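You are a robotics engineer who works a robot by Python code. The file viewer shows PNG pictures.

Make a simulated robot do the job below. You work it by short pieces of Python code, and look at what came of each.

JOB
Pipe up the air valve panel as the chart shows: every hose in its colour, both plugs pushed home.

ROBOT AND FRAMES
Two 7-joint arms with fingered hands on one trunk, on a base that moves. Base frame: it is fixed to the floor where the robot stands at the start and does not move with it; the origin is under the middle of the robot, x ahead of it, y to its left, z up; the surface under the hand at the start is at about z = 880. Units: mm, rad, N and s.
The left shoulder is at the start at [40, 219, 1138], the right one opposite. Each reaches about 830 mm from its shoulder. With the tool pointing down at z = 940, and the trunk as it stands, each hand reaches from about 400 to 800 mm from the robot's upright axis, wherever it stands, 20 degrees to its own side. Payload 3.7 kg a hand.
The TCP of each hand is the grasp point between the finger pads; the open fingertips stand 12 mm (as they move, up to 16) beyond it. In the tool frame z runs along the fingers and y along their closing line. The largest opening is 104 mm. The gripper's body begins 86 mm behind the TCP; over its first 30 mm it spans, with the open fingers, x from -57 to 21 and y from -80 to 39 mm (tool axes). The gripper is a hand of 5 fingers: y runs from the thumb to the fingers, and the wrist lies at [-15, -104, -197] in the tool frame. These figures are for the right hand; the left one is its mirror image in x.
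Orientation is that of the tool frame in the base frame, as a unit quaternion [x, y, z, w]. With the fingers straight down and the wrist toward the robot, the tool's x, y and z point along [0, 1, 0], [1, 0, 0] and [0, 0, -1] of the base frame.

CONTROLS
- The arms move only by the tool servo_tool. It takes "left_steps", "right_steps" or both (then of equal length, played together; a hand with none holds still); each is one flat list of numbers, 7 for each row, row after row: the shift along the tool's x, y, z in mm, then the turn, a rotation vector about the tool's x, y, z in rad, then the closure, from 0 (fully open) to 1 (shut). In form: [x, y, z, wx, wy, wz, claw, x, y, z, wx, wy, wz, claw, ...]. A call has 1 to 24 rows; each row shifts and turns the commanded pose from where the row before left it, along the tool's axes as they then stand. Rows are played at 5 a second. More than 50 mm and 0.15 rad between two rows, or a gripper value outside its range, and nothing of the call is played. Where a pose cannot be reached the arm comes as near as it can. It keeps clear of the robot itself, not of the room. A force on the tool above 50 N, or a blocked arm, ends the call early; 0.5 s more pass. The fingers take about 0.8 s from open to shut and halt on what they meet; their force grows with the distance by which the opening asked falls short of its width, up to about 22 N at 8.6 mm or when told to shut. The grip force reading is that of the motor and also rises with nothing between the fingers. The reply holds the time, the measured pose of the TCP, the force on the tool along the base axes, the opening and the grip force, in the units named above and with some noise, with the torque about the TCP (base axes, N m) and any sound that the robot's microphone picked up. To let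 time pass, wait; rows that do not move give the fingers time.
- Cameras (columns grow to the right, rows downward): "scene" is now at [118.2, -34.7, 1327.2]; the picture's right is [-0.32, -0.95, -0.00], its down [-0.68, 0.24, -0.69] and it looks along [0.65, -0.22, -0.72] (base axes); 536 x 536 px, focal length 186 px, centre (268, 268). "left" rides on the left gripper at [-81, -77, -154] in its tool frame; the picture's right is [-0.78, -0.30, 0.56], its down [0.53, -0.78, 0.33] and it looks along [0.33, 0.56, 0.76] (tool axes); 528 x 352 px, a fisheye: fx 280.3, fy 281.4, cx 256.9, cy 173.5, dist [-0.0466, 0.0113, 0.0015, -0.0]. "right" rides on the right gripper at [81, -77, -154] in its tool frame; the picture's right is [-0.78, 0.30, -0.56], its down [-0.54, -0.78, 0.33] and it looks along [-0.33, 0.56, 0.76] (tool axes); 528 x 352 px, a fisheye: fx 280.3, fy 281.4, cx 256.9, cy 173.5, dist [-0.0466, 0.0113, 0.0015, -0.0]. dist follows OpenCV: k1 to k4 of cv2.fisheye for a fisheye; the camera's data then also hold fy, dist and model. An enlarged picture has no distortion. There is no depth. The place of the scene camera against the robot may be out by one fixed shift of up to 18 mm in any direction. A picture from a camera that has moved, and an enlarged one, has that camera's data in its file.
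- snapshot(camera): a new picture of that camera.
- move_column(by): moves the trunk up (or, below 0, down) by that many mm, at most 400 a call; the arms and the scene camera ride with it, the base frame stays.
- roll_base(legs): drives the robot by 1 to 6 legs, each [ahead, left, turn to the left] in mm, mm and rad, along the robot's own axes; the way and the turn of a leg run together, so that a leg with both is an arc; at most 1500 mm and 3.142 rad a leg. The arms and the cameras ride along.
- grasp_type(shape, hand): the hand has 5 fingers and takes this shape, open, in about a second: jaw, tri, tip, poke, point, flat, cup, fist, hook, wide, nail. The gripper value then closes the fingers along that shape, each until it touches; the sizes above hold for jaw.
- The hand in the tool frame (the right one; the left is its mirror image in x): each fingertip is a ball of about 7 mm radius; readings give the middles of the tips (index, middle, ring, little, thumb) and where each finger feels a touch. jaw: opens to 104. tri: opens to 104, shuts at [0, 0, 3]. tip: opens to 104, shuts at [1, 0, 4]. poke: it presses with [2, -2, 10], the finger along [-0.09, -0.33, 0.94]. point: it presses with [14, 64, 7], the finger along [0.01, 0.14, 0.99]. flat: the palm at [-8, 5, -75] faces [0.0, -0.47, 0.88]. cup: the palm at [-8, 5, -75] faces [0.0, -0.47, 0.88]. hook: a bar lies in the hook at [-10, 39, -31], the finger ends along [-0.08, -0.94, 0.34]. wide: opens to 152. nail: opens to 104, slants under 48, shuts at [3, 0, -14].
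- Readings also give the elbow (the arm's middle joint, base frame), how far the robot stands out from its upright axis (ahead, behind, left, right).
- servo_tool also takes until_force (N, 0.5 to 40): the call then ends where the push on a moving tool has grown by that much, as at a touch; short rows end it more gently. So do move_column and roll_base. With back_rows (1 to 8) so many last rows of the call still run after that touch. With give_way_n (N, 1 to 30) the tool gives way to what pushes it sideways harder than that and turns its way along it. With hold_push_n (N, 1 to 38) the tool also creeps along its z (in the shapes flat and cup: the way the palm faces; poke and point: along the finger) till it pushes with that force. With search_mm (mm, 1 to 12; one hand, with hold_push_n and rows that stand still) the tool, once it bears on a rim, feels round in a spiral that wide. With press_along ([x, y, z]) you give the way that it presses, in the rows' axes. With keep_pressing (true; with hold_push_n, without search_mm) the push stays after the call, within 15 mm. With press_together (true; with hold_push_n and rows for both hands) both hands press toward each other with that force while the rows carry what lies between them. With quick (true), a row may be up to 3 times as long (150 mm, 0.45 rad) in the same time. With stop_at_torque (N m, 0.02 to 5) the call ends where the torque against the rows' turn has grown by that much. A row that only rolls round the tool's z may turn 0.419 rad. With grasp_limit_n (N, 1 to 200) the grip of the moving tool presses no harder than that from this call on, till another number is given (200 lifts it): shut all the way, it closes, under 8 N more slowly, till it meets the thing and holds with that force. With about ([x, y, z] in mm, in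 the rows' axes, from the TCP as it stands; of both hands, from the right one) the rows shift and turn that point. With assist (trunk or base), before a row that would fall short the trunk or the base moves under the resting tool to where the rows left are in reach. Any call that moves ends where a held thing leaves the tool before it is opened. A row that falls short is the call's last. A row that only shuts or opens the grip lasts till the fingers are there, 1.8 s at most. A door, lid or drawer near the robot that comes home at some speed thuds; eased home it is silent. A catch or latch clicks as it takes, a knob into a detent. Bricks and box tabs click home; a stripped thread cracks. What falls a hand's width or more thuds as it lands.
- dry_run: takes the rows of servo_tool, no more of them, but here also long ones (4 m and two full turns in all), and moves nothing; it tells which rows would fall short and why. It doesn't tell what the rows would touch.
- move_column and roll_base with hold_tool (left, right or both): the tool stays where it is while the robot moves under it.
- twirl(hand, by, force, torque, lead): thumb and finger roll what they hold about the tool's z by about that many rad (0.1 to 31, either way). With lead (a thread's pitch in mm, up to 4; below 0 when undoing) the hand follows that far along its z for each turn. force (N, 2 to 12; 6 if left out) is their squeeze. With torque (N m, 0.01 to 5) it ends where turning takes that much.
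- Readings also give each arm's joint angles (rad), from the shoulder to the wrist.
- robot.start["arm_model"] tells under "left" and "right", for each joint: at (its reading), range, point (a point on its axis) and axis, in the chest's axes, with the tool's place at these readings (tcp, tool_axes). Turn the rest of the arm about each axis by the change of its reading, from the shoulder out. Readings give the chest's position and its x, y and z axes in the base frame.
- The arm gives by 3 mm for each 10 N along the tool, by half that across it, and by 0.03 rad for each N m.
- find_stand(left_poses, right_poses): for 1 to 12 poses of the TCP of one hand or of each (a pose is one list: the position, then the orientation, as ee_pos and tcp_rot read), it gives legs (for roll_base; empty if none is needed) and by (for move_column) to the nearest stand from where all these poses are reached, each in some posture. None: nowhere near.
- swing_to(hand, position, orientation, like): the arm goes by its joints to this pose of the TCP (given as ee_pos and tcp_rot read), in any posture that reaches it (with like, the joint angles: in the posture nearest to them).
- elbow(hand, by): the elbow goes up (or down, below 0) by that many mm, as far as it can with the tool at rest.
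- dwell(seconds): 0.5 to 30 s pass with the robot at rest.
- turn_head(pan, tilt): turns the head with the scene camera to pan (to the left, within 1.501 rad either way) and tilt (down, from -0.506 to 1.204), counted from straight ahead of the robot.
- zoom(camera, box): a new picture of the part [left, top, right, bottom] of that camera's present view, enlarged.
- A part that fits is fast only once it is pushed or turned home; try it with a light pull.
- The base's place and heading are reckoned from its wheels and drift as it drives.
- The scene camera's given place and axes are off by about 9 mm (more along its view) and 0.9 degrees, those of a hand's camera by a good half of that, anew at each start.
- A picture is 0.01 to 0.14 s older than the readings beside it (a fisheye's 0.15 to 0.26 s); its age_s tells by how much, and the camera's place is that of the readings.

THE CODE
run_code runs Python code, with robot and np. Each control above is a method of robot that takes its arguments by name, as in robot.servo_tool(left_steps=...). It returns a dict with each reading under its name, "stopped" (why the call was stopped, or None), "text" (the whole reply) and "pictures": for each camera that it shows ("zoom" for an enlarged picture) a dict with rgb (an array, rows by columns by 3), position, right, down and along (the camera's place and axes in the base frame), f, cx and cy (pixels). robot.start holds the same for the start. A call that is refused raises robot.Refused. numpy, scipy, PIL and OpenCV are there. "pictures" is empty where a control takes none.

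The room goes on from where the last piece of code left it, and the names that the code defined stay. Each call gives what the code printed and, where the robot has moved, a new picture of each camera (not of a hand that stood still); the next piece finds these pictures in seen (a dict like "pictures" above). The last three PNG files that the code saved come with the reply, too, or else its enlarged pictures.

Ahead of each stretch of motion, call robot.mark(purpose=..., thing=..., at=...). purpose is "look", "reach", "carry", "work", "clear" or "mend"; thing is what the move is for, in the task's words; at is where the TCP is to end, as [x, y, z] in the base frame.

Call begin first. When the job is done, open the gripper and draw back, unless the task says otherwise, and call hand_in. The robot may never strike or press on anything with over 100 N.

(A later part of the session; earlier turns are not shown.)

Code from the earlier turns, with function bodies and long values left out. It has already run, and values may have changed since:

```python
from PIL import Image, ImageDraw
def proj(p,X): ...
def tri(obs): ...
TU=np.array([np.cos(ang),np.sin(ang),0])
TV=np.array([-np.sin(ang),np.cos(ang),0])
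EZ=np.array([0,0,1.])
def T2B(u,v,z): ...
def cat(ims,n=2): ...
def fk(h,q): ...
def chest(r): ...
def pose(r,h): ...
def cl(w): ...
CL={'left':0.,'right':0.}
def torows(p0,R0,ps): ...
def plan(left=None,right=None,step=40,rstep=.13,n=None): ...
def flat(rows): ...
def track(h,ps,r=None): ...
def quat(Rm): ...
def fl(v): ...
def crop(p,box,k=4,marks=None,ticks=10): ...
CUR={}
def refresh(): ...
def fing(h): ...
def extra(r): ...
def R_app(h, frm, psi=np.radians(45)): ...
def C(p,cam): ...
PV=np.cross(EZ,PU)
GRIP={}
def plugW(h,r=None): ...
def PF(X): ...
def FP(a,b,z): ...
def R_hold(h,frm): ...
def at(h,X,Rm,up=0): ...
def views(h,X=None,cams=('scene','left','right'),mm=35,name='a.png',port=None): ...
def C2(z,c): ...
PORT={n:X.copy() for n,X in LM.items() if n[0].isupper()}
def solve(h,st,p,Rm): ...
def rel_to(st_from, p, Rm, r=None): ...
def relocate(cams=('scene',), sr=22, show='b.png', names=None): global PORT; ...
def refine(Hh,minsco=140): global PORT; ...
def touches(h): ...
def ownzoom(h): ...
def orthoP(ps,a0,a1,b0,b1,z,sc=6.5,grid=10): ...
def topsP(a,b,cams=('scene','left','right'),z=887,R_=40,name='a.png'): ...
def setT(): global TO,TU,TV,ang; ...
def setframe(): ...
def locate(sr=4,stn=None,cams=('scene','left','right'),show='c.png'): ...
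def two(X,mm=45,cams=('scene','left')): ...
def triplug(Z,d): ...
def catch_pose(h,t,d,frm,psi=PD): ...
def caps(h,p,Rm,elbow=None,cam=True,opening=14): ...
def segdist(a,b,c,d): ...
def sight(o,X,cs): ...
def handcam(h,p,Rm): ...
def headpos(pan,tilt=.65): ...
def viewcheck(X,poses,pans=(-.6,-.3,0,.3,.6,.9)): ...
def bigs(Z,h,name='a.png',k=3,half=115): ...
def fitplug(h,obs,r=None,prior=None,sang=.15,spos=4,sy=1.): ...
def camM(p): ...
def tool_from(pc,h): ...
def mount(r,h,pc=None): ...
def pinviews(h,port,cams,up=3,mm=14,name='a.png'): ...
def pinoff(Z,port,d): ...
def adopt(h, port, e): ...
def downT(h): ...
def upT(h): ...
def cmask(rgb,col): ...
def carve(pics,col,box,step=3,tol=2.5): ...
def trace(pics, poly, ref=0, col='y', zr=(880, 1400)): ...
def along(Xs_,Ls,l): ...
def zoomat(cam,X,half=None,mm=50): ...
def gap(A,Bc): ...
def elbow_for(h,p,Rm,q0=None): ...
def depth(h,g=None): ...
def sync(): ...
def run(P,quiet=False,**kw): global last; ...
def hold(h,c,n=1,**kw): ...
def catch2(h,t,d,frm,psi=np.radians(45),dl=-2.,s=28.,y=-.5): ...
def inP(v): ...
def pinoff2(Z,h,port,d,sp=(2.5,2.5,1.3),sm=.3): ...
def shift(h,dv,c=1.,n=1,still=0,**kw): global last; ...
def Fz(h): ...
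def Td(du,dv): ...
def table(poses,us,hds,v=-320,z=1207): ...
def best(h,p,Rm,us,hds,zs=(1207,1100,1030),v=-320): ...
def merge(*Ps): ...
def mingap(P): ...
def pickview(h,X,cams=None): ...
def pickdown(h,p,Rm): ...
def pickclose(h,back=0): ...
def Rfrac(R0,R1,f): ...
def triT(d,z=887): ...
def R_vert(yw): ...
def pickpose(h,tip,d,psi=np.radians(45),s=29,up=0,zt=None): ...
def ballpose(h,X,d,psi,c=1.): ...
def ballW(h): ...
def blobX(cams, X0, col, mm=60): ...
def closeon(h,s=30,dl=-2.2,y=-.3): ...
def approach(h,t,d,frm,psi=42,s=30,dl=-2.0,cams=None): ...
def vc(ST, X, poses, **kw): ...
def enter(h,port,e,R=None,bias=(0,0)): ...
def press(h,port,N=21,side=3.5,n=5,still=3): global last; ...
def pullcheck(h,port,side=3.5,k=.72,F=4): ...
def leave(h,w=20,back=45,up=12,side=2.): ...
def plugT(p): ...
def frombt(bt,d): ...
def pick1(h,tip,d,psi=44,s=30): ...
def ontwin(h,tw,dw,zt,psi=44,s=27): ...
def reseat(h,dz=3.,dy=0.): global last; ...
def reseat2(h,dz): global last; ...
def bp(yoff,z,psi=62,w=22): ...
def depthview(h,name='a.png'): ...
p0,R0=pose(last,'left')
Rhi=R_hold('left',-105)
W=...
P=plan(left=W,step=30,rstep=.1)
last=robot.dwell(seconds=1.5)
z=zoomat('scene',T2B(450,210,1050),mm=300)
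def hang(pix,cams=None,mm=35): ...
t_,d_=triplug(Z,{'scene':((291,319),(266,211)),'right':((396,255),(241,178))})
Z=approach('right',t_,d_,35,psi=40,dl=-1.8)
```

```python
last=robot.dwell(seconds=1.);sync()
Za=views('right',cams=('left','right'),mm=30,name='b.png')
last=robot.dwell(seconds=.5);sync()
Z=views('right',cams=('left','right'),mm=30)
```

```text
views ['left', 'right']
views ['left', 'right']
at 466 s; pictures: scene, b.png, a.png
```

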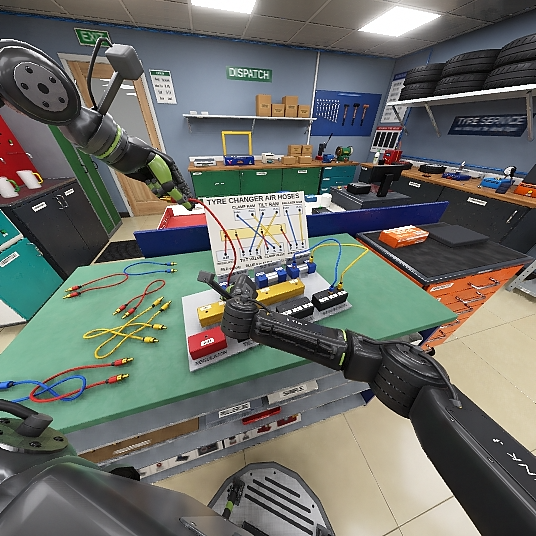

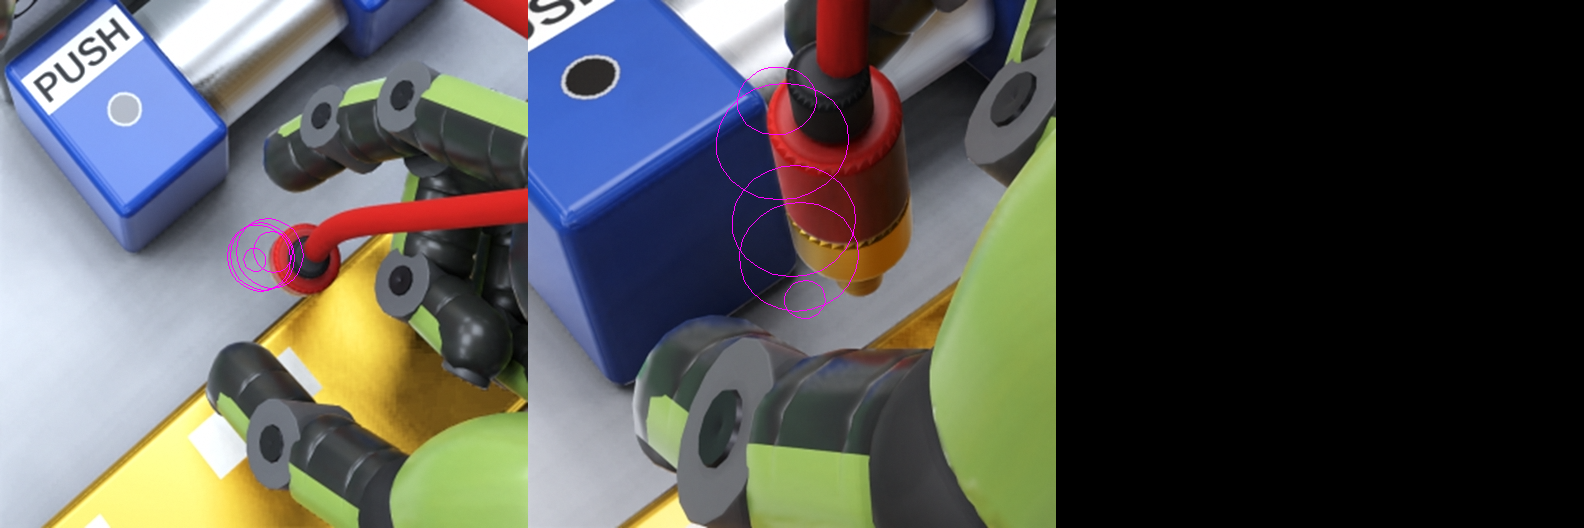

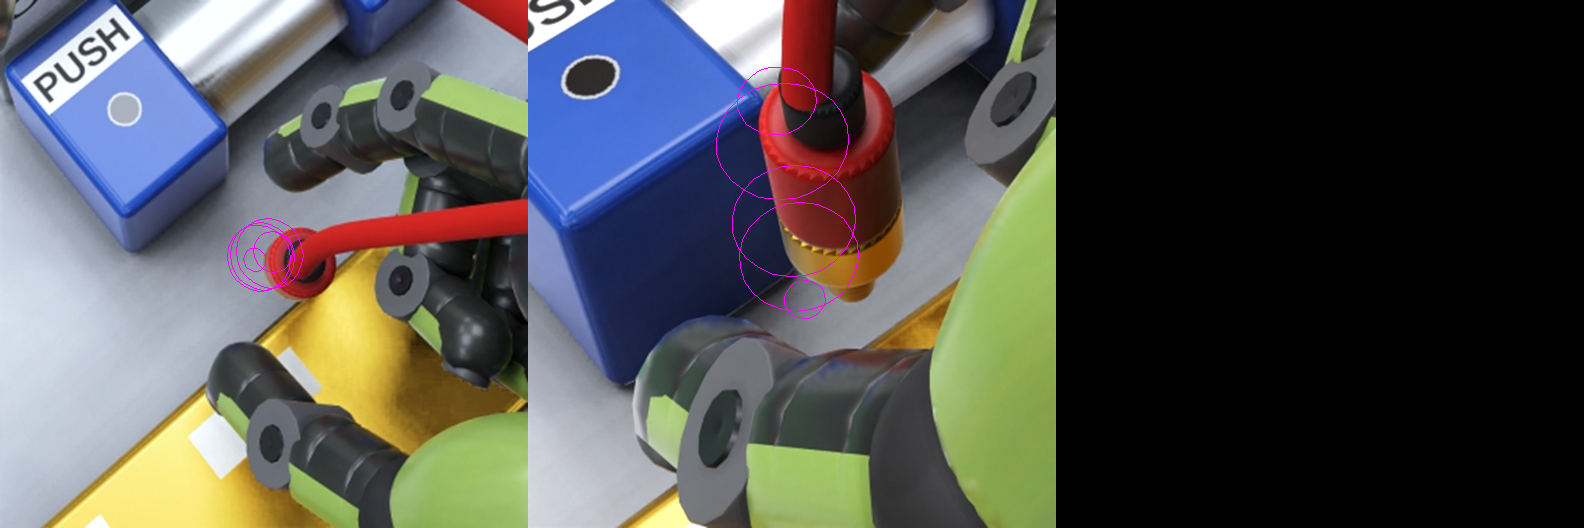

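```python
fitplug('right',[(Z['right'],'right',47,(297,80)),(Z['right'],'right',39,(304,123)),(Z['right'],'right',0,(329,280)),(Z['left'],'left',39,(303,261))],sy=10,spos=8)
def closeon(h,s=30,dl=-1.8,y=-.3,close=True):
    t,d=GRIP[h];dl0,s0,y0,n=depth(h);p,Rm=pose(last,h)
    mv=(dl0-dl)*n+(s0-s)*d+(y0-y)*np.array([0,1.,0]);tw,dw_=plugW(h)
    run({h:[(p+Rm@mv,Rm,cl(22)),(p+Rm@mv,Rm,cl(22))]},quiet=True)
    for k in range(2):
        p,Rm=pose(last,h);GRIP[h]=(Rm.T@(tw-p),Rm.T@dw_);dl0,s0,y0,n=depth(h)
        if abs(dl0-dl)<.45 or k: break
        run({h:[(p+Rm@((dl0-dl)*n),Rm,cl(22))]*2},quiet=True)
    if close: hold(h,1.,n=2,grasp_limit_n=200);fing(h)
closeon('right',close=False)
Z=views('right',cams=('left','right'),mm=25)
```

```text
right tip [-20.8   0.7  16.2] centre [-1.3 -0.2 -6.5] y0 -0.8 psi 40.6 side 1.7 res/sigma [ 0.4  0.1  0.3 -0.2  0.   0.  -0.5  0. ]
   right depth offset -8.2 (+ is outward), grip 23.4 from tip, y -0.0
   right depth offset 1.2 (+ is outward), grip 27.8 from tip, y -0.5
   right depth offset -3.0 (+ is outward), grip 28.4 from tip, y 2.1
views ['left', 'right']
at 469 s; pictures: scene, right, a.png
```

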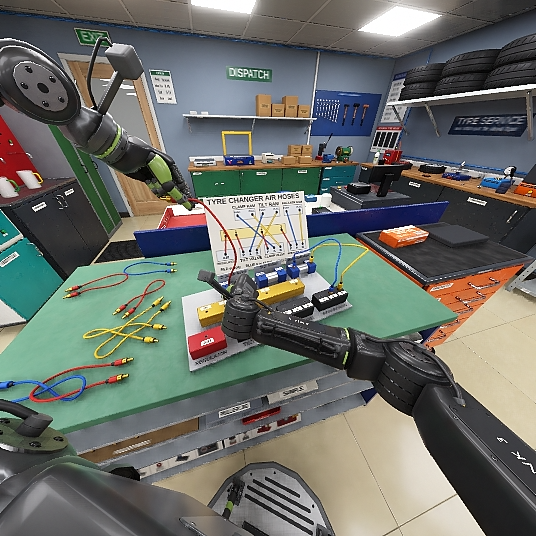

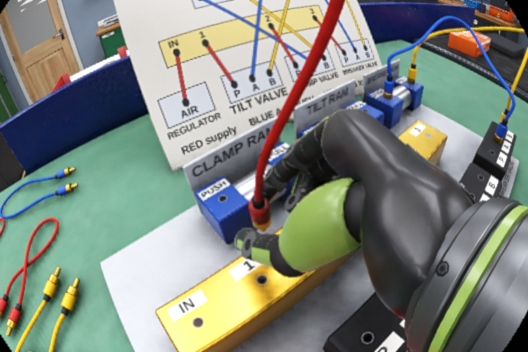

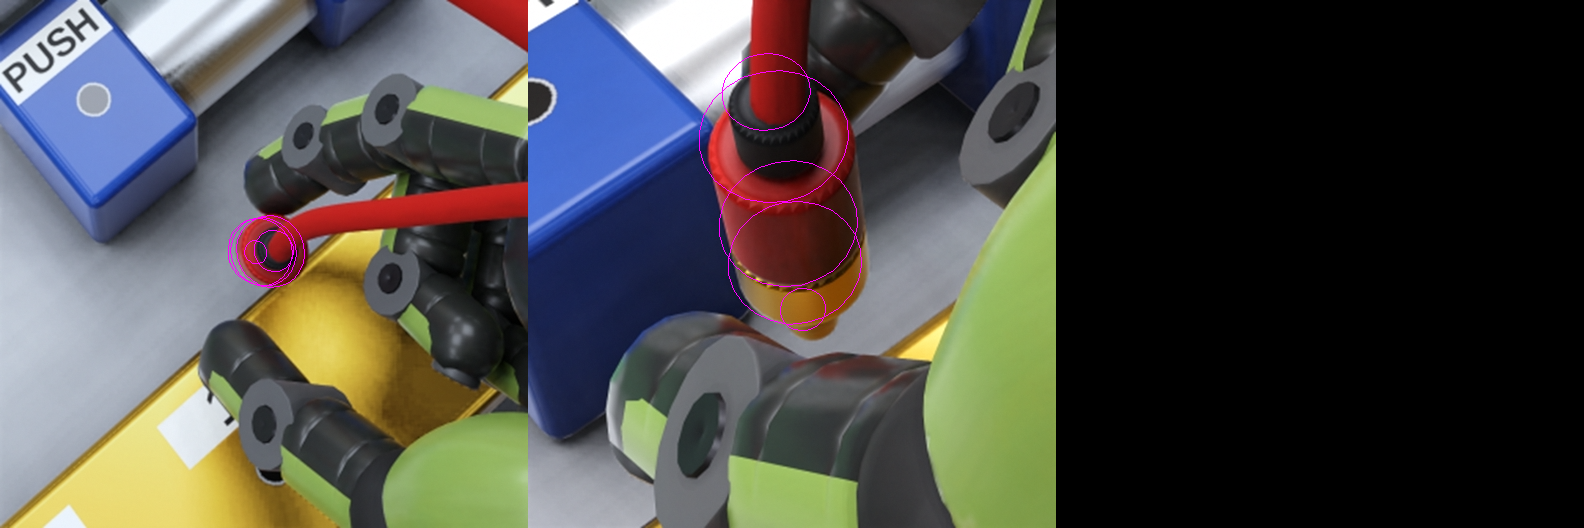

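```python
fitplug('right',[(Z['right'],'right',47,(246,108)),(Z['right'],'right',39,(255,148)),(Z['right'],'right',0,(284,320)),(Z['left'],'left',39,(273,250))],sy=10,spos=8)
def trim(h,dl=-1.8,tol=.5,tries=3,w=22):
    tw,dw_=plugW(h)
    for k in range(tries+1):
        p,Rm=pose(last,h);GRIP[h]=(Rm.T@(tw-p),Rm.T@dw_);dl0,s0,y0,n=depth(h)
        if abs(dl0-dl)<tol: return True
        if k==tries: return False
        shift(h,Rm@(.8*(dl0-dl)*n),c=cl(w),n=1,still=2)
if trim('right'):
    hold('right',1.,n=2,grasp_limit_n=200);fing('right')
Z=views('right',cams=('left','right'),mm=25)
```

```text
right tip [-22.6   3.4  25.1] centre [-3.   2.5  2.4] y0 -0.8 psi 40.8 side 1.7 res/sigma [ 0.2 -0.2  0.   0.   0.  -0.  -0.1  0.1]
   right depth offset -3.7 (+ is outward), grip 31.4 from tip, y 2.5
   right depth offset -1.6 (+ is outward), grip 30.9 from tip, y -1.1
  right tips [1.8, 10.3, 4.2] [0.3, -12.5, 2.4] touch [[1.6, 6.2, 2.8], None, None, None, [0.1, -7.0, 3.2]] w 10.0 ff 22.5 F [0.2, -0.4, 0.0]
views ['left', 'right']
at 471 s; pictures: scene, right, a.png
```

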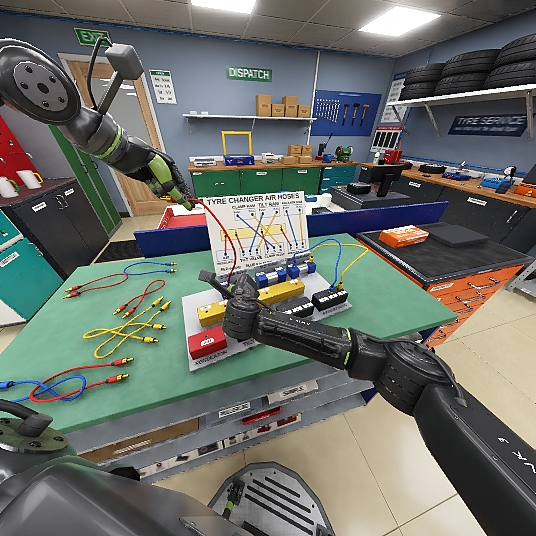

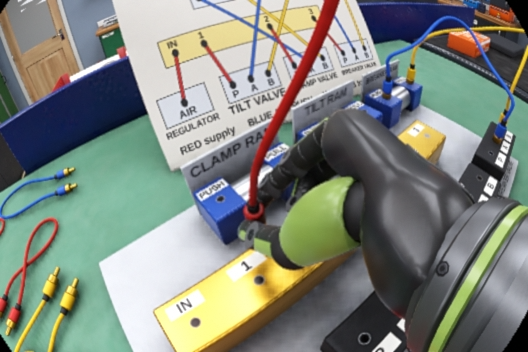

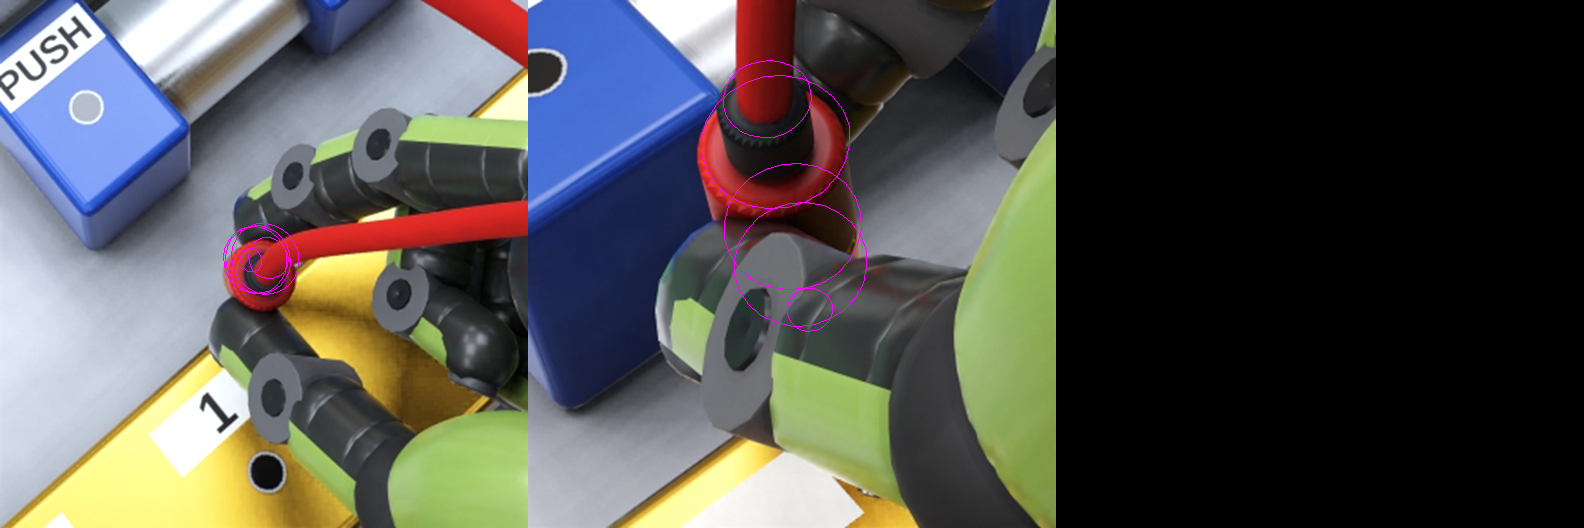

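```python
fitplug('right',[(Z['right'],'right',47,(236,112)),(Z['right'],'right',39,(245,152)),(Z['left'],'left',39,(259,275))]);depth('right')
pL,RL=pose(last,'left');pR,RR=pose(last,'right');Rc=R_app('left',-100,np.radians(42));R2=R_hold('right',35)
print(PF(pL),PF(pR),last['left_joint angles'],last['left_elbow'])
PL=plan(left=[(FP(45,110,1215),Rfrac(RL,Rc,.2),1.),(FP(110,95,1090),Rfrac(RL,Rc,.7),1.),(FP(165,85,1035),Rc,1.),(FP(160,85,1015),Rc,cl(32)),(FP(130,85,1005),Rc,cl(32))],n=[3,5,3,2,2])
PR=plan(right=[(FP(160,75,1015),Rfrac(RR,R2,.5),1.),(FP(255,30,1130),R2,1.),(FP(262,20,1215),R2,1.),(FP(262,20,1238),R2,1.),(FP(262,20,1240),R2,1.)],n=[3,5,3,2,2])
P=merge(PL,PR);track('left',P['left']);track('right',P['right']);mingap(P)
print([round(float(np.linalg.norm(a[0]-b[0]))) for a,b in zip(P['left'],P['right'])])
r=robot.dry_run(**{h+'_steps':flat(torows(*pose(last,h),ps)[:24]) for h,ps in P.items()});print(r['text'][:200])
```

```text
right tip [-17.4   3.   25.7] centre [ 0.7 -2.4  2.4] y0 -0.7 psi 37.7 side 10.4 res/sigma [-0.7  1.  -0.8  0.2  1.1 -1.4]
   right depth offset -0.8 (+ is outward), grip 28.4 from tip, y -2.1
[  39.6  117.2 1229.2] [ 93.5 108.5 963.8] [0.216, 2.313, 0.033, 1.916, 2.232, -0.794, 0.909] [497.1, -529.7, 1381.6]
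  track left end [-0.75  1.93  0.52  2.3   0.57 -0.75  2.41] min margin 0.21 maxerr 0.0
  track right end [ 1.91  0.21 -1.26  1.41  1.39 -1.39  1.74] min margin 0.25 maxerr 0.0
  min hand gap 96 at row 1
[255, 243, 233, 199, 171, 154, 151, 164, 168, 186, 215, 234, 254, 265, 277]
every row is in reach
left fingertips at the last pose, as now bent (base frame): [[981.0, -365.0, 1005.0], [933.0, -359.0, 1044.0], [915.0, -357.0, 1038.0], [903.0, -355.0, 1034.0], [976.0, -373.0, 1
at 471 s; pictures: scene
```

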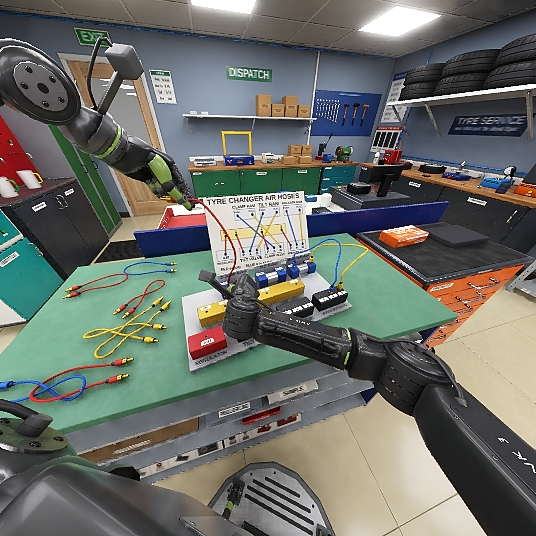

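```python
PL=plan(left=[(FP(45,110,1215),Rfrac(RL,Rc,.2),1.),(FP(105,95,1110),Rfrac(RL,Rc,.7),1.),(FP(170,80,1065),Rc,1.),(FP(170,80,1045),Rc,cl(34)),(FP(150,82,1015),Rc,cl(34)),(FP(125,85,1005),Rc,cl(32))],n=[3,5,3,2,2,2])
PR=plan(right=[(FP(160,75,1015),Rfrac(RR,R2,.5),1.),(FP(255,30,1130),R2,1.),(FP(262,20,1205),R2,1.),(FP(262,20,1232),R2,1.),(FP(262,20,1238),R2,1.)],n=[3,5,3,2,4])
P=merge(PL,PR);mingap(P);print([round(float(np.linalg.norm(a[0]-b[0]))) for a,b in zip(P['left'],P['right'])])
robot.mark(purpose='mend',thing='second plug of the red hose',at=fl(FP(125,85,1005)))
run(P);print(last['stopped']);fing('right');fing('left');print(last['left_joint angles'],last['left_elbow'])
```

```text
min hand gap 96 at row 1
[255, 243, 233, 202, 177, 161, 157, 165, 157, 162, 178, 197, 217, 236, 255, 266, 278]
   left err [-0.  -1.6 -0.1] rot 0.005
   right err [-1.9  0.2  1. ] rot 0.009
None
  right tips [0.3, 9.6, 4.1] [0.3, -12.5, 2.4] touch [[1.5, 6.2, 2.4], None, None, None, [-0.2, -6.3, 3.3]] w 8.5 ff 22.3 F [1.0, -0.2, -0.3]
  left tips [1.3, 23.0, 4.4] [0.5, -23.1, 3.1] touch None w 33.7 ff 0.1 F [0.0, -0.4, 0.6]
[-0.6, 1.979, 0.326, 2.325, 0.503, -0.695, 2.522] [543.3, -411.2, 1270.6]
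at 477 s; pictures: scene, right, left
```

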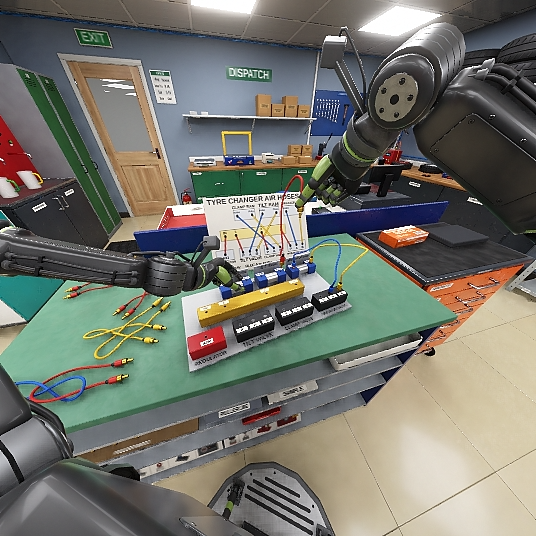

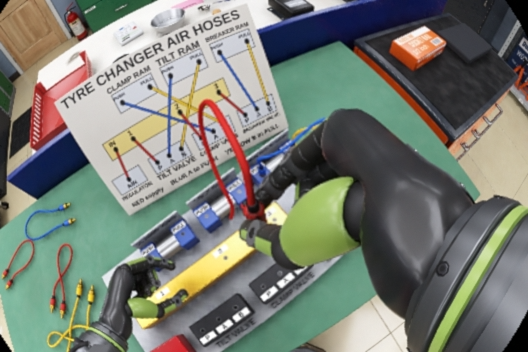

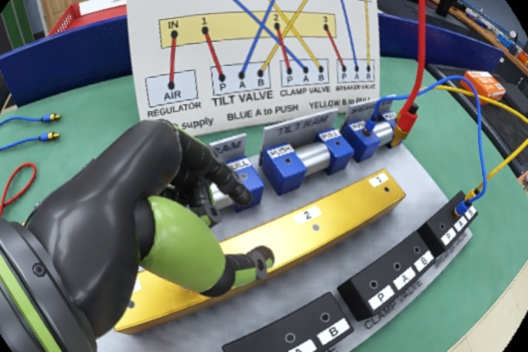

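```python
last=robot.elbow(hand='left',by=-150);sync();print(last['left_joint angles'],last['left_elbow'],extra(last));fing('right')
refresh();u=np.argwhere(np.ones((1,1)))
Z=hang({'left':(405,124),'scene':(282,259)},mm=45)
```

```text
[-1.068, 1.773, 0.923, 2.323, 0.665, -0.845, 2.187] [523.0, -405.6, 1194.8] ['left hand out of reach, approached as far as the arm can: row 1']
  right tips [0.3, 9.6, 4.1] [1.2, -11.7, 1.4] touch [[0.7, 5.6, 2.9], None, None, None, [0.8, -7.1, 3.1]] w 8.5 ff 22.1 F [-0.9, 0.4, -0.1]
[ 258.7   85.3 1051.4] [3.2, 3.2]
['scene', 'left', 'right']
at 490 s; pictures: scene, a.png
```

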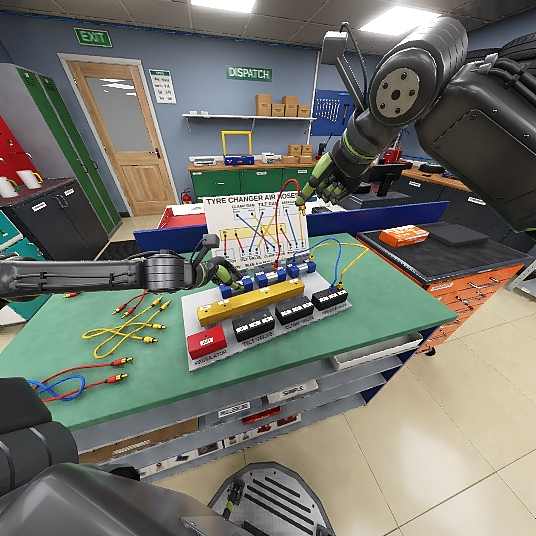

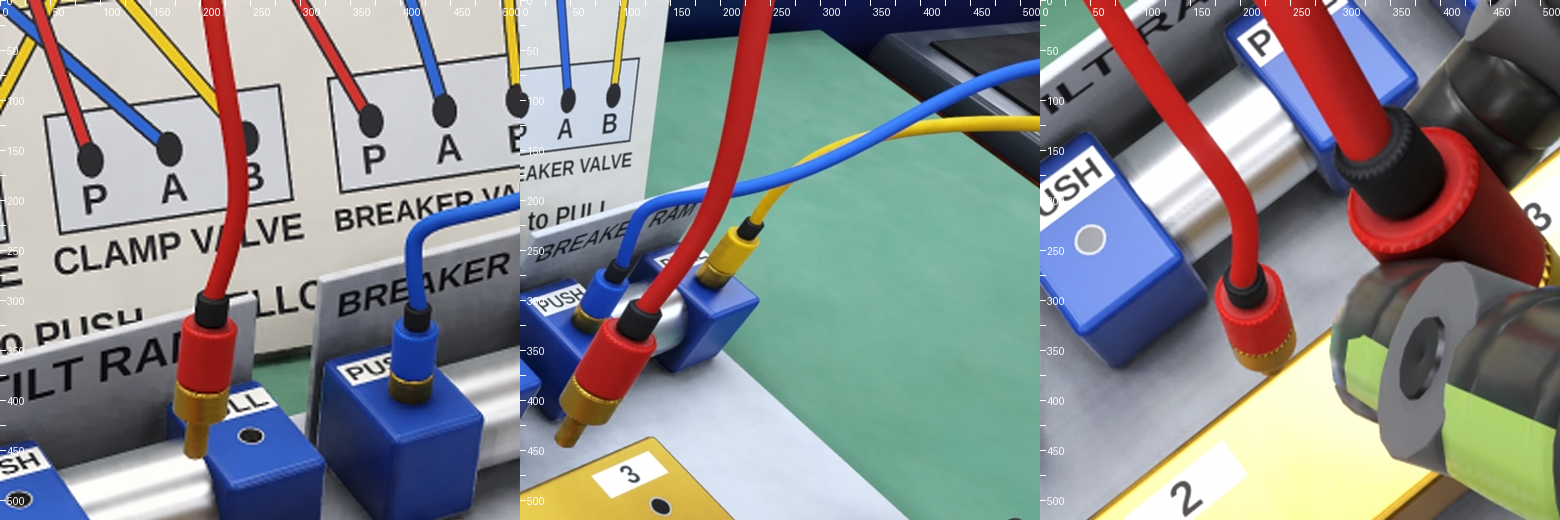

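```python
t_,d_=triplug(Z,{'scene':((196,455),(212,296)),'left':((564-520,440),(643-520,310)),'right':((1273-1040,362),(1244-1040,285))})
print([j['range'] for j in robot.start['arm_model']['left']['joints']] if 'joints' in robot.start['arm_model']['left'] else robot.start['arm_model']['left'])
p1,R1,n1=catch2('left',t_,d_,-100,np.radians(40),dl=-1.8,s=30)
P=plan(left=[(p1-32*n1,R1,cl(32)),(p1,R1,cl(32)),at('left',PORT['M3'],R_hold('left',-100),40),at('left',PORT['M3'],R_hold('left',-100),-14)],step=30)
track('left',P['left']);r=robot.dry_run(left_steps=flat(torows(*pose(last,'left'),P['left'])));print(r['text'][:200])
```

```text
tip [242.7  91.4 996.9] dir [-0.08 -0.07 -0.99] len 46.0 [0.9, 0.4, 0.6] [1.6, 1.2, 0.9]
{'at': [1.46241, 0.1775, -1.09746, 1.4008, 0.78627, -1.67813, 0.99449], 'range': [[-1.15192, 2.96706], [-0.40143, 2.56563], [-2.56563, 2.56563], [0.03491, 2.51327], [-2.86234, 2.86234], [-2.00713, 2.00713], [-3.00197, 3.00197]], 'point': [[38.2, 152.1, 0.5], [38.2, 220.6, 0.4], [131.3, 237.4, -9.6], [352.7, 259.0, -24.2], [405.7, 187.4, 11.0], [478.9, 21.5, 93.3], [512.1, 21.5, 49.5]], 'axis': [[0.0, -1.0, 0.0013], [0.1065, 0.0013, 0.9943], [-0.9787, -0.1764, 0.1051], [-0.0148, -0.4498, -0.893], [-0.3673, 0.8331, -0.4135], [-0.6686, -0.5456, -0.5053], [-0.6035, 0.0012, 0.7974]], 'slides': [False, False, False, False, False, False, False], 'tcp': [583.7, 6.2, -103.7], 'tool_axes': [[0.0001, 1.0, -0.0014], [1.0, -0.0001, 0.0021], [0.0021, -0.0014, -1.0]]}
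  track left end [-1.12  2.54  0.78  1.81  0.57 -0.76  2.79] min margin 0.03 maxerr 61.5
left hand would fall short: row 10, 11 (row 10: joint 1, 2 at its end (1 is at the shoulder); short by 10.0 mm and 0.0 rad; another posture of the arm reaches the last pose; with assist the robot look
at 494 s; pictures: scene
```

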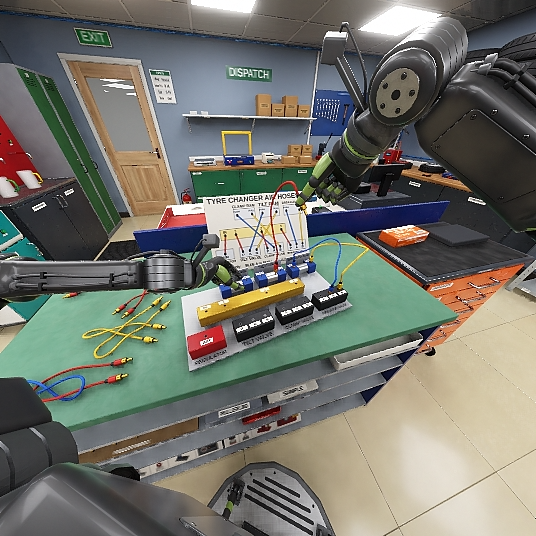

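```python
def swingsim(h,p,Rm):
    c,Cm=chest(last);q0=np.array(last[h+'_joint angles']);m,q1=solve(h,(c,Cm),p,Rm);print('goal q',np.round(q1,2),'margin %.2f'%m)
    for f in np.linspace(0,1,7):
        o=fk(h,q0+(q1-q0)*f);pp=c+Cm@o[0];RR_=Cm@o[1];cs=caps(h,pp,RR_,opening=32)
        print('  %.2f'%f,PF(pp),'zmin %.0f'%min(min(a[2],b[2])-r for a,b,r in cs),'chart %.0f'%max(PF(x)[1]+r-(236+.45*(x[2]-880)) for a,b,r in cs for x in(a,b)))
    return q1
ps=p1-60*n1+15*EZ
q1=swingsim('left',ps,R1)
```

```text
goal q [ 0.9  0.9 -0.6  2.1  0.8 -1.5  1.6] margin 0.45
  0.00 [ 122.9   84.8 1007.7] zmin 997 chart -168
  0.17 [  64.5  148.9 1022.2] zmin 1010 chart -122
  0.33 [  25.2  180.8 1020.9] zmin 1010 chart -89
  0.50 [  22.8  187.5 1009.4] zmin 997 chart -77
  0.67 [  59.5  175.1 1003.5] zmin 990 chart -86
  0.83 [ 120.9  146.5 1016. ] zmin 1002 chart -118
  1.00 [ 185.3  104.8 1048.3] zmin 1035 chart -167
at 494 s; pictures: none, as the robot has not moved
```

```python
robot.mark(purpose='reach',thing='hanging plug of the red hose',at=fl(p1))
shift('left',45*EZ-20*PV,c=cl(32),n=2)
last=robot.swing_to(hand='left',position=fl(ps),orientation=quat(R1),like=fl(q1));sync();print(last['stopped'],extra(last),last['left_joint angles'],PF(pose(last,'left')[0]));fing('right')
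Z=approach('left',t_,d_,-100,psi=40,dl=-1.8)
```

```text
None [] [0.894, 0.894, -0.564, 2.072, 0.848, -1.513, 1.599] [ 185.1  104.7 1048.3]
  right tips [0.3, 9.6, 4.1] [-0.5, -11.8, 2.4] touch [[1.2, 7.8, 3.4], None, None, None, [-0.4, -7.4, 2.7]] w 8.0 ff 22.1 F [-0.3, -0.2, -1.5]
  track left end [ 1.04  0.78 -0.81  1.96  0.75 -1.45  1.7 ] min margin 0.47 maxerr 0.0
  min hand gap 19 at row 3
   left err [ 1.1  0.6 -0.2] rot 0.004
  left tips [1.3, 23.0, 4.4] [0.5, -23.1, 3.1] touch None w 33.4 ff 0.0 F [-0.3, -0.6, -0.5]
views ['scene', 'left', 'right']
at 505 s; pictures: scene, left, a.png
```

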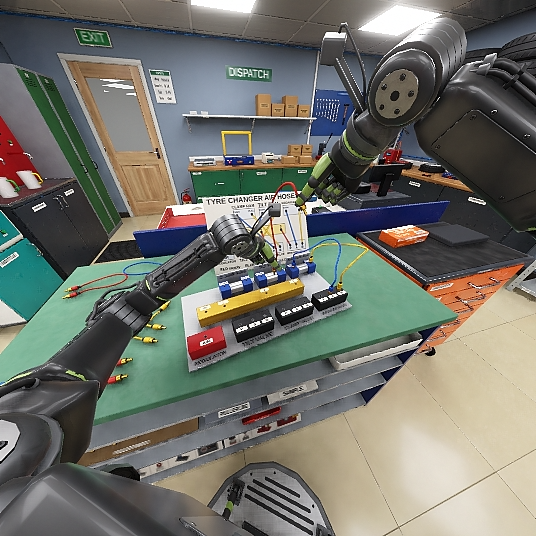

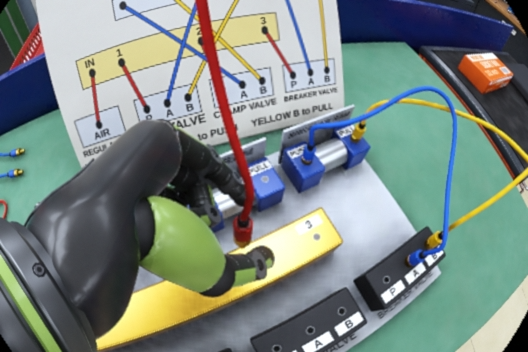

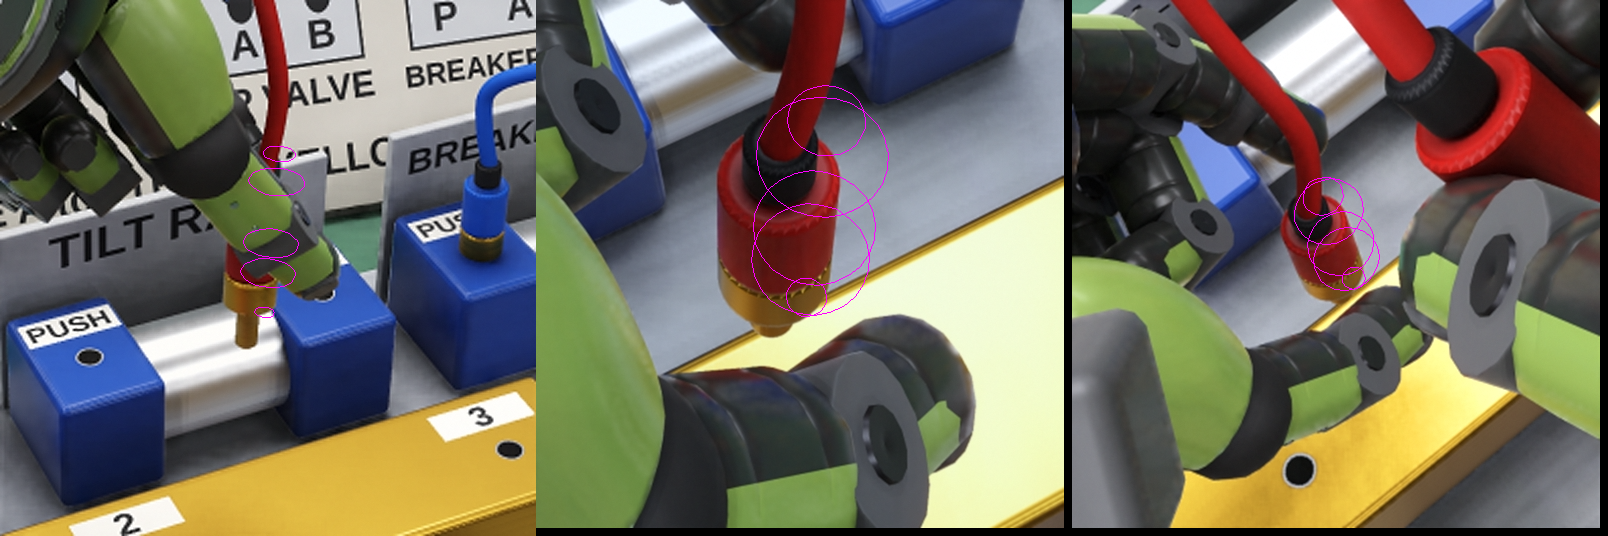

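```python
fitplug('left',[(Z['left'],'left',47,(244,147)),(Z['left'],'left',39,(242,187)),(Z['left'],'left',0,(238,320)),(Z['scene'],'scene',0,(246,344)),(Z['scene'],'scene',12,(249,306)),(Z['right'],'right',39,(240,222))],sy=10,spos=8)
def centre(h,s=30,dl=-1.7,y=-.3):
    t,d=GRIP[h];dl0,s0,y0,n=depth(h);p,Rm=pose(last,h)
    mv=(dl0-dl)*n+(s0-s)*d+(y0-y)*np.array([0,1.,0]);tw,dw_=plugW(h)
    run({h:[(p+Rm@mv,Rm,cl(22))]*2},quiet=True);p,Rm=pose(last,h);GRIP[h]=(Rm.T@(tw-p),Rm.T@dw_);depth(h)
centre('left');fing('right')
Z=views('left',mm=25)
```

```text
left tip [29.9  2.1 32.1] centre [10.7  3.1  9.1] y0 -0.1 psi 39.7 side -2.0 res/sigma [-0.2 -0.3 -0.1 -0.8 -0.2 -0.1  0.1  0.1 -0.1 -0.4  0.4  0.7]
   left depth offset -5.3 (+ is outward), grip 41.2 from tip, y 3.5
   left depth offset -1.4 (+ is outward), grip 30.2 from tip, y 0.5
  right tips [0.3, 9.6, 4.1] [-0.5, -11.8, 2.4] touch [[0.2, 7.5, 2.9], None, None, None, [0.7, -6.7, 3.4]] w 8.0 ff 22.0 F [0.1, 0.2, -1.0]
views ['scene', 'left', 'right']
at 505 s; pictures: scene, left, a.png
```

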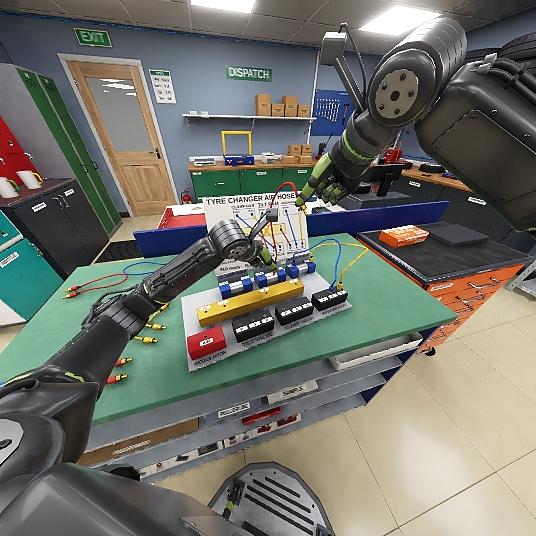

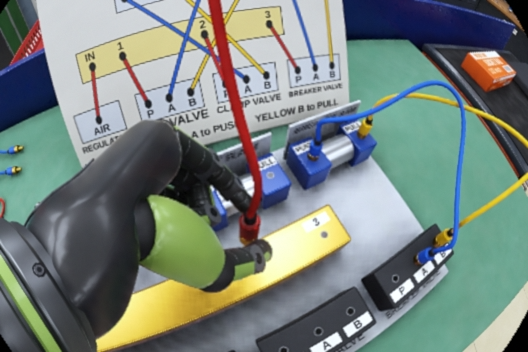

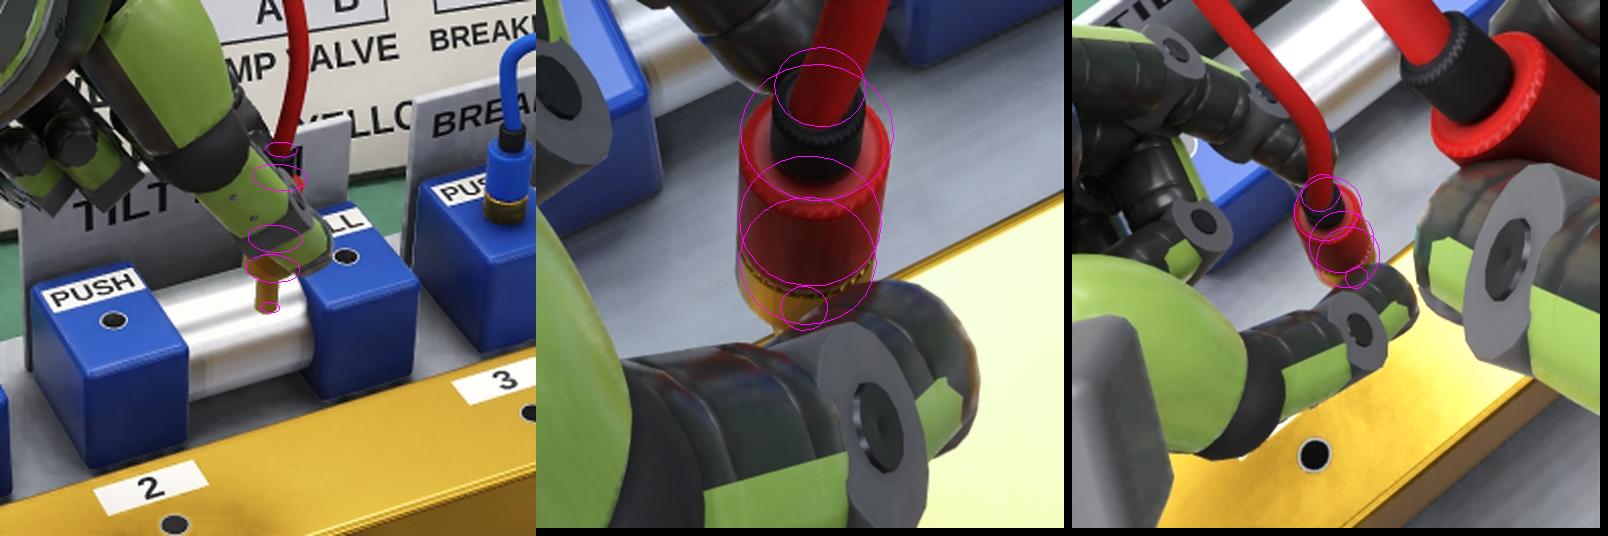

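```python
hold('left',1.,n=2,grasp_limit_n=200);fing('left')
Z=views('left',mm=25);Z2=views('right',mm=30,name='b.png')
```

```text
>> ['stopped in row 2 (left hand): the held thing left the tool; the commanded pose is now the measured one']
  left tips [-1.2, 5.6, 3.4] [0.4, -6.4, 2.9] touch None w 0.1 ff 14.4 F [-0.2, 0.1, -0.7]
views ['scene', 'left', 'right']
views ['scene', 'right']
at 509 s; pictures: scene, left, a.png, b.png
```

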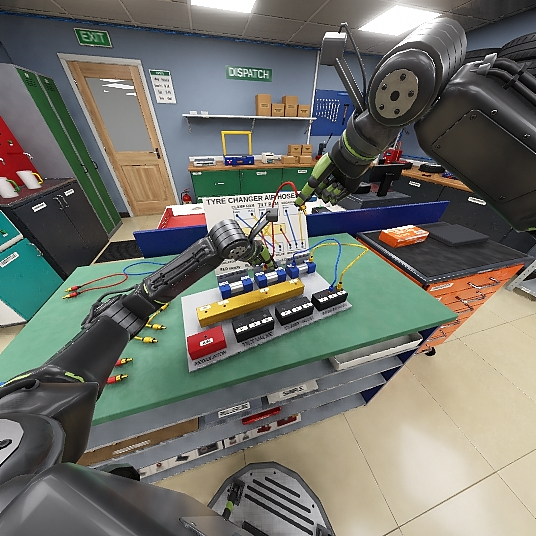

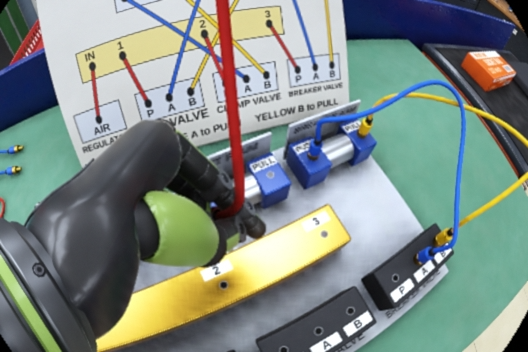

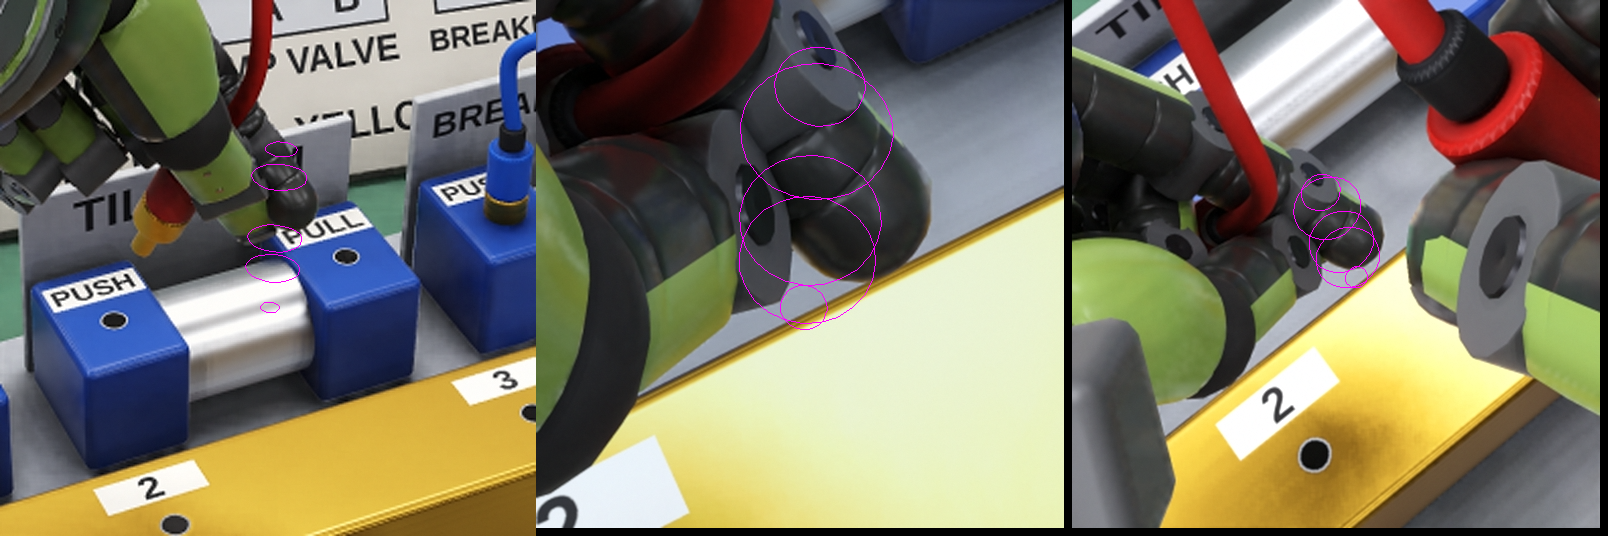

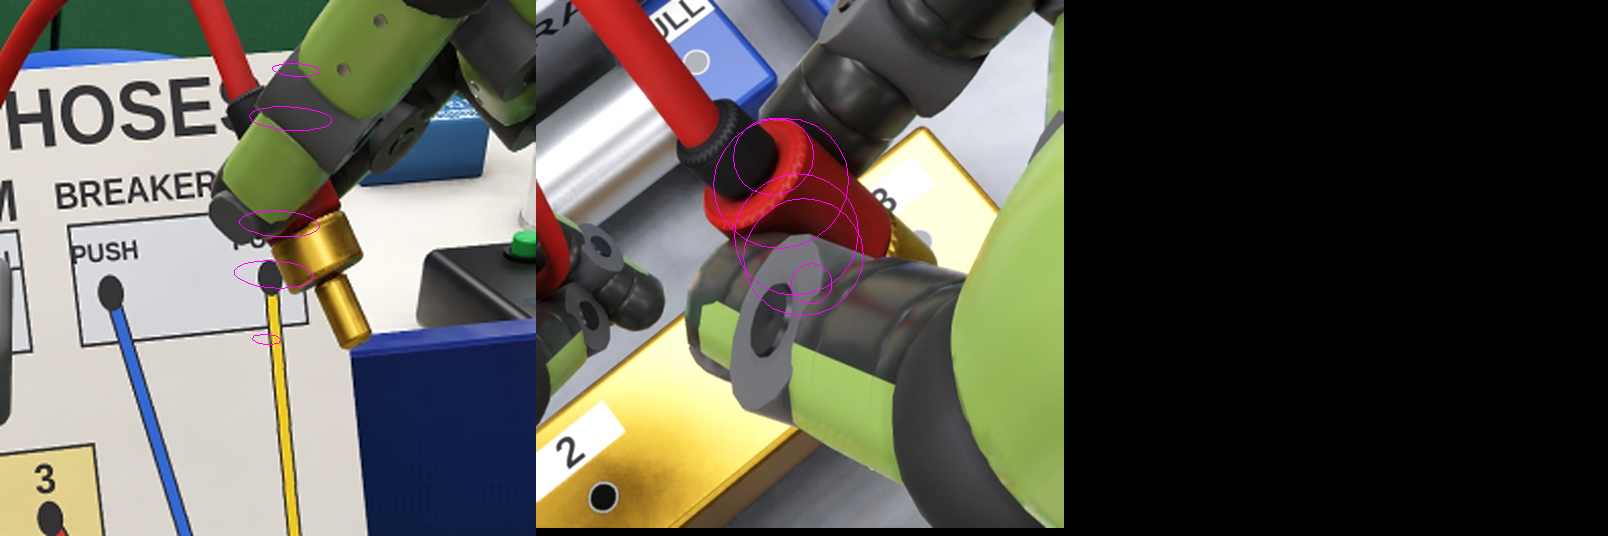

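```python
robot.mark(purpose='mend',thing='second plug of the red hose',at=fl(pose(last,'left')[0]))
last=robot.grasp_type(shape='tri',hand='left');CL['left']=0.;sync();print(extra(last),last['left_fingertips'])
p,Rm=pose(last,'left')
run({'left':[(p-12*n1,Rm,cl(70)),(p-25*n1,Rm,cl(40)),(p-30*n1,Rm,cl(32)),(p-30*n1,Rm,cl(32)),(p-30*n1,Rm,cl(32))]});print(last['left_fingertips'],last['left_grip_width']);fing('right')
Z={c:zoomat(c,t_-20*d_-8*EZ,mm=45) for c in('scene','left','right')};cat([crop(Z[c],(0,0,520,520),1,ticks=25) for c in Z],3).save('a.png')
```

```text
[] [[-7.3, 52.7, 3.8], [8.9, 53.7, 4.0], [24.8, -7.0, -57.3], [36.4, -8.1, -63.1], [-0.3, -52.0, 4.0]]
   left err [ 0.8 -0.4 -0.6] rot 0.002
[[-7.5, 22.2, 4.0], [9.3, 21.3, 3.2], [25.5, -6.5, -56.1], [36.4, -8.1, -63.1], [0.6, -21.5, 2.2]] 32.1
  right tips [0.3, 9.6, 4.1] [0.1, -11.3, 1.8] touch [[1.1, 5.3, 2.1], None, None, None, [0.2, -7.4, 3.5]] w 8.3 ff 22.0 F [0.2, 0.1, -0.3]
at 518 s; pictures: scene, left, a.png
```

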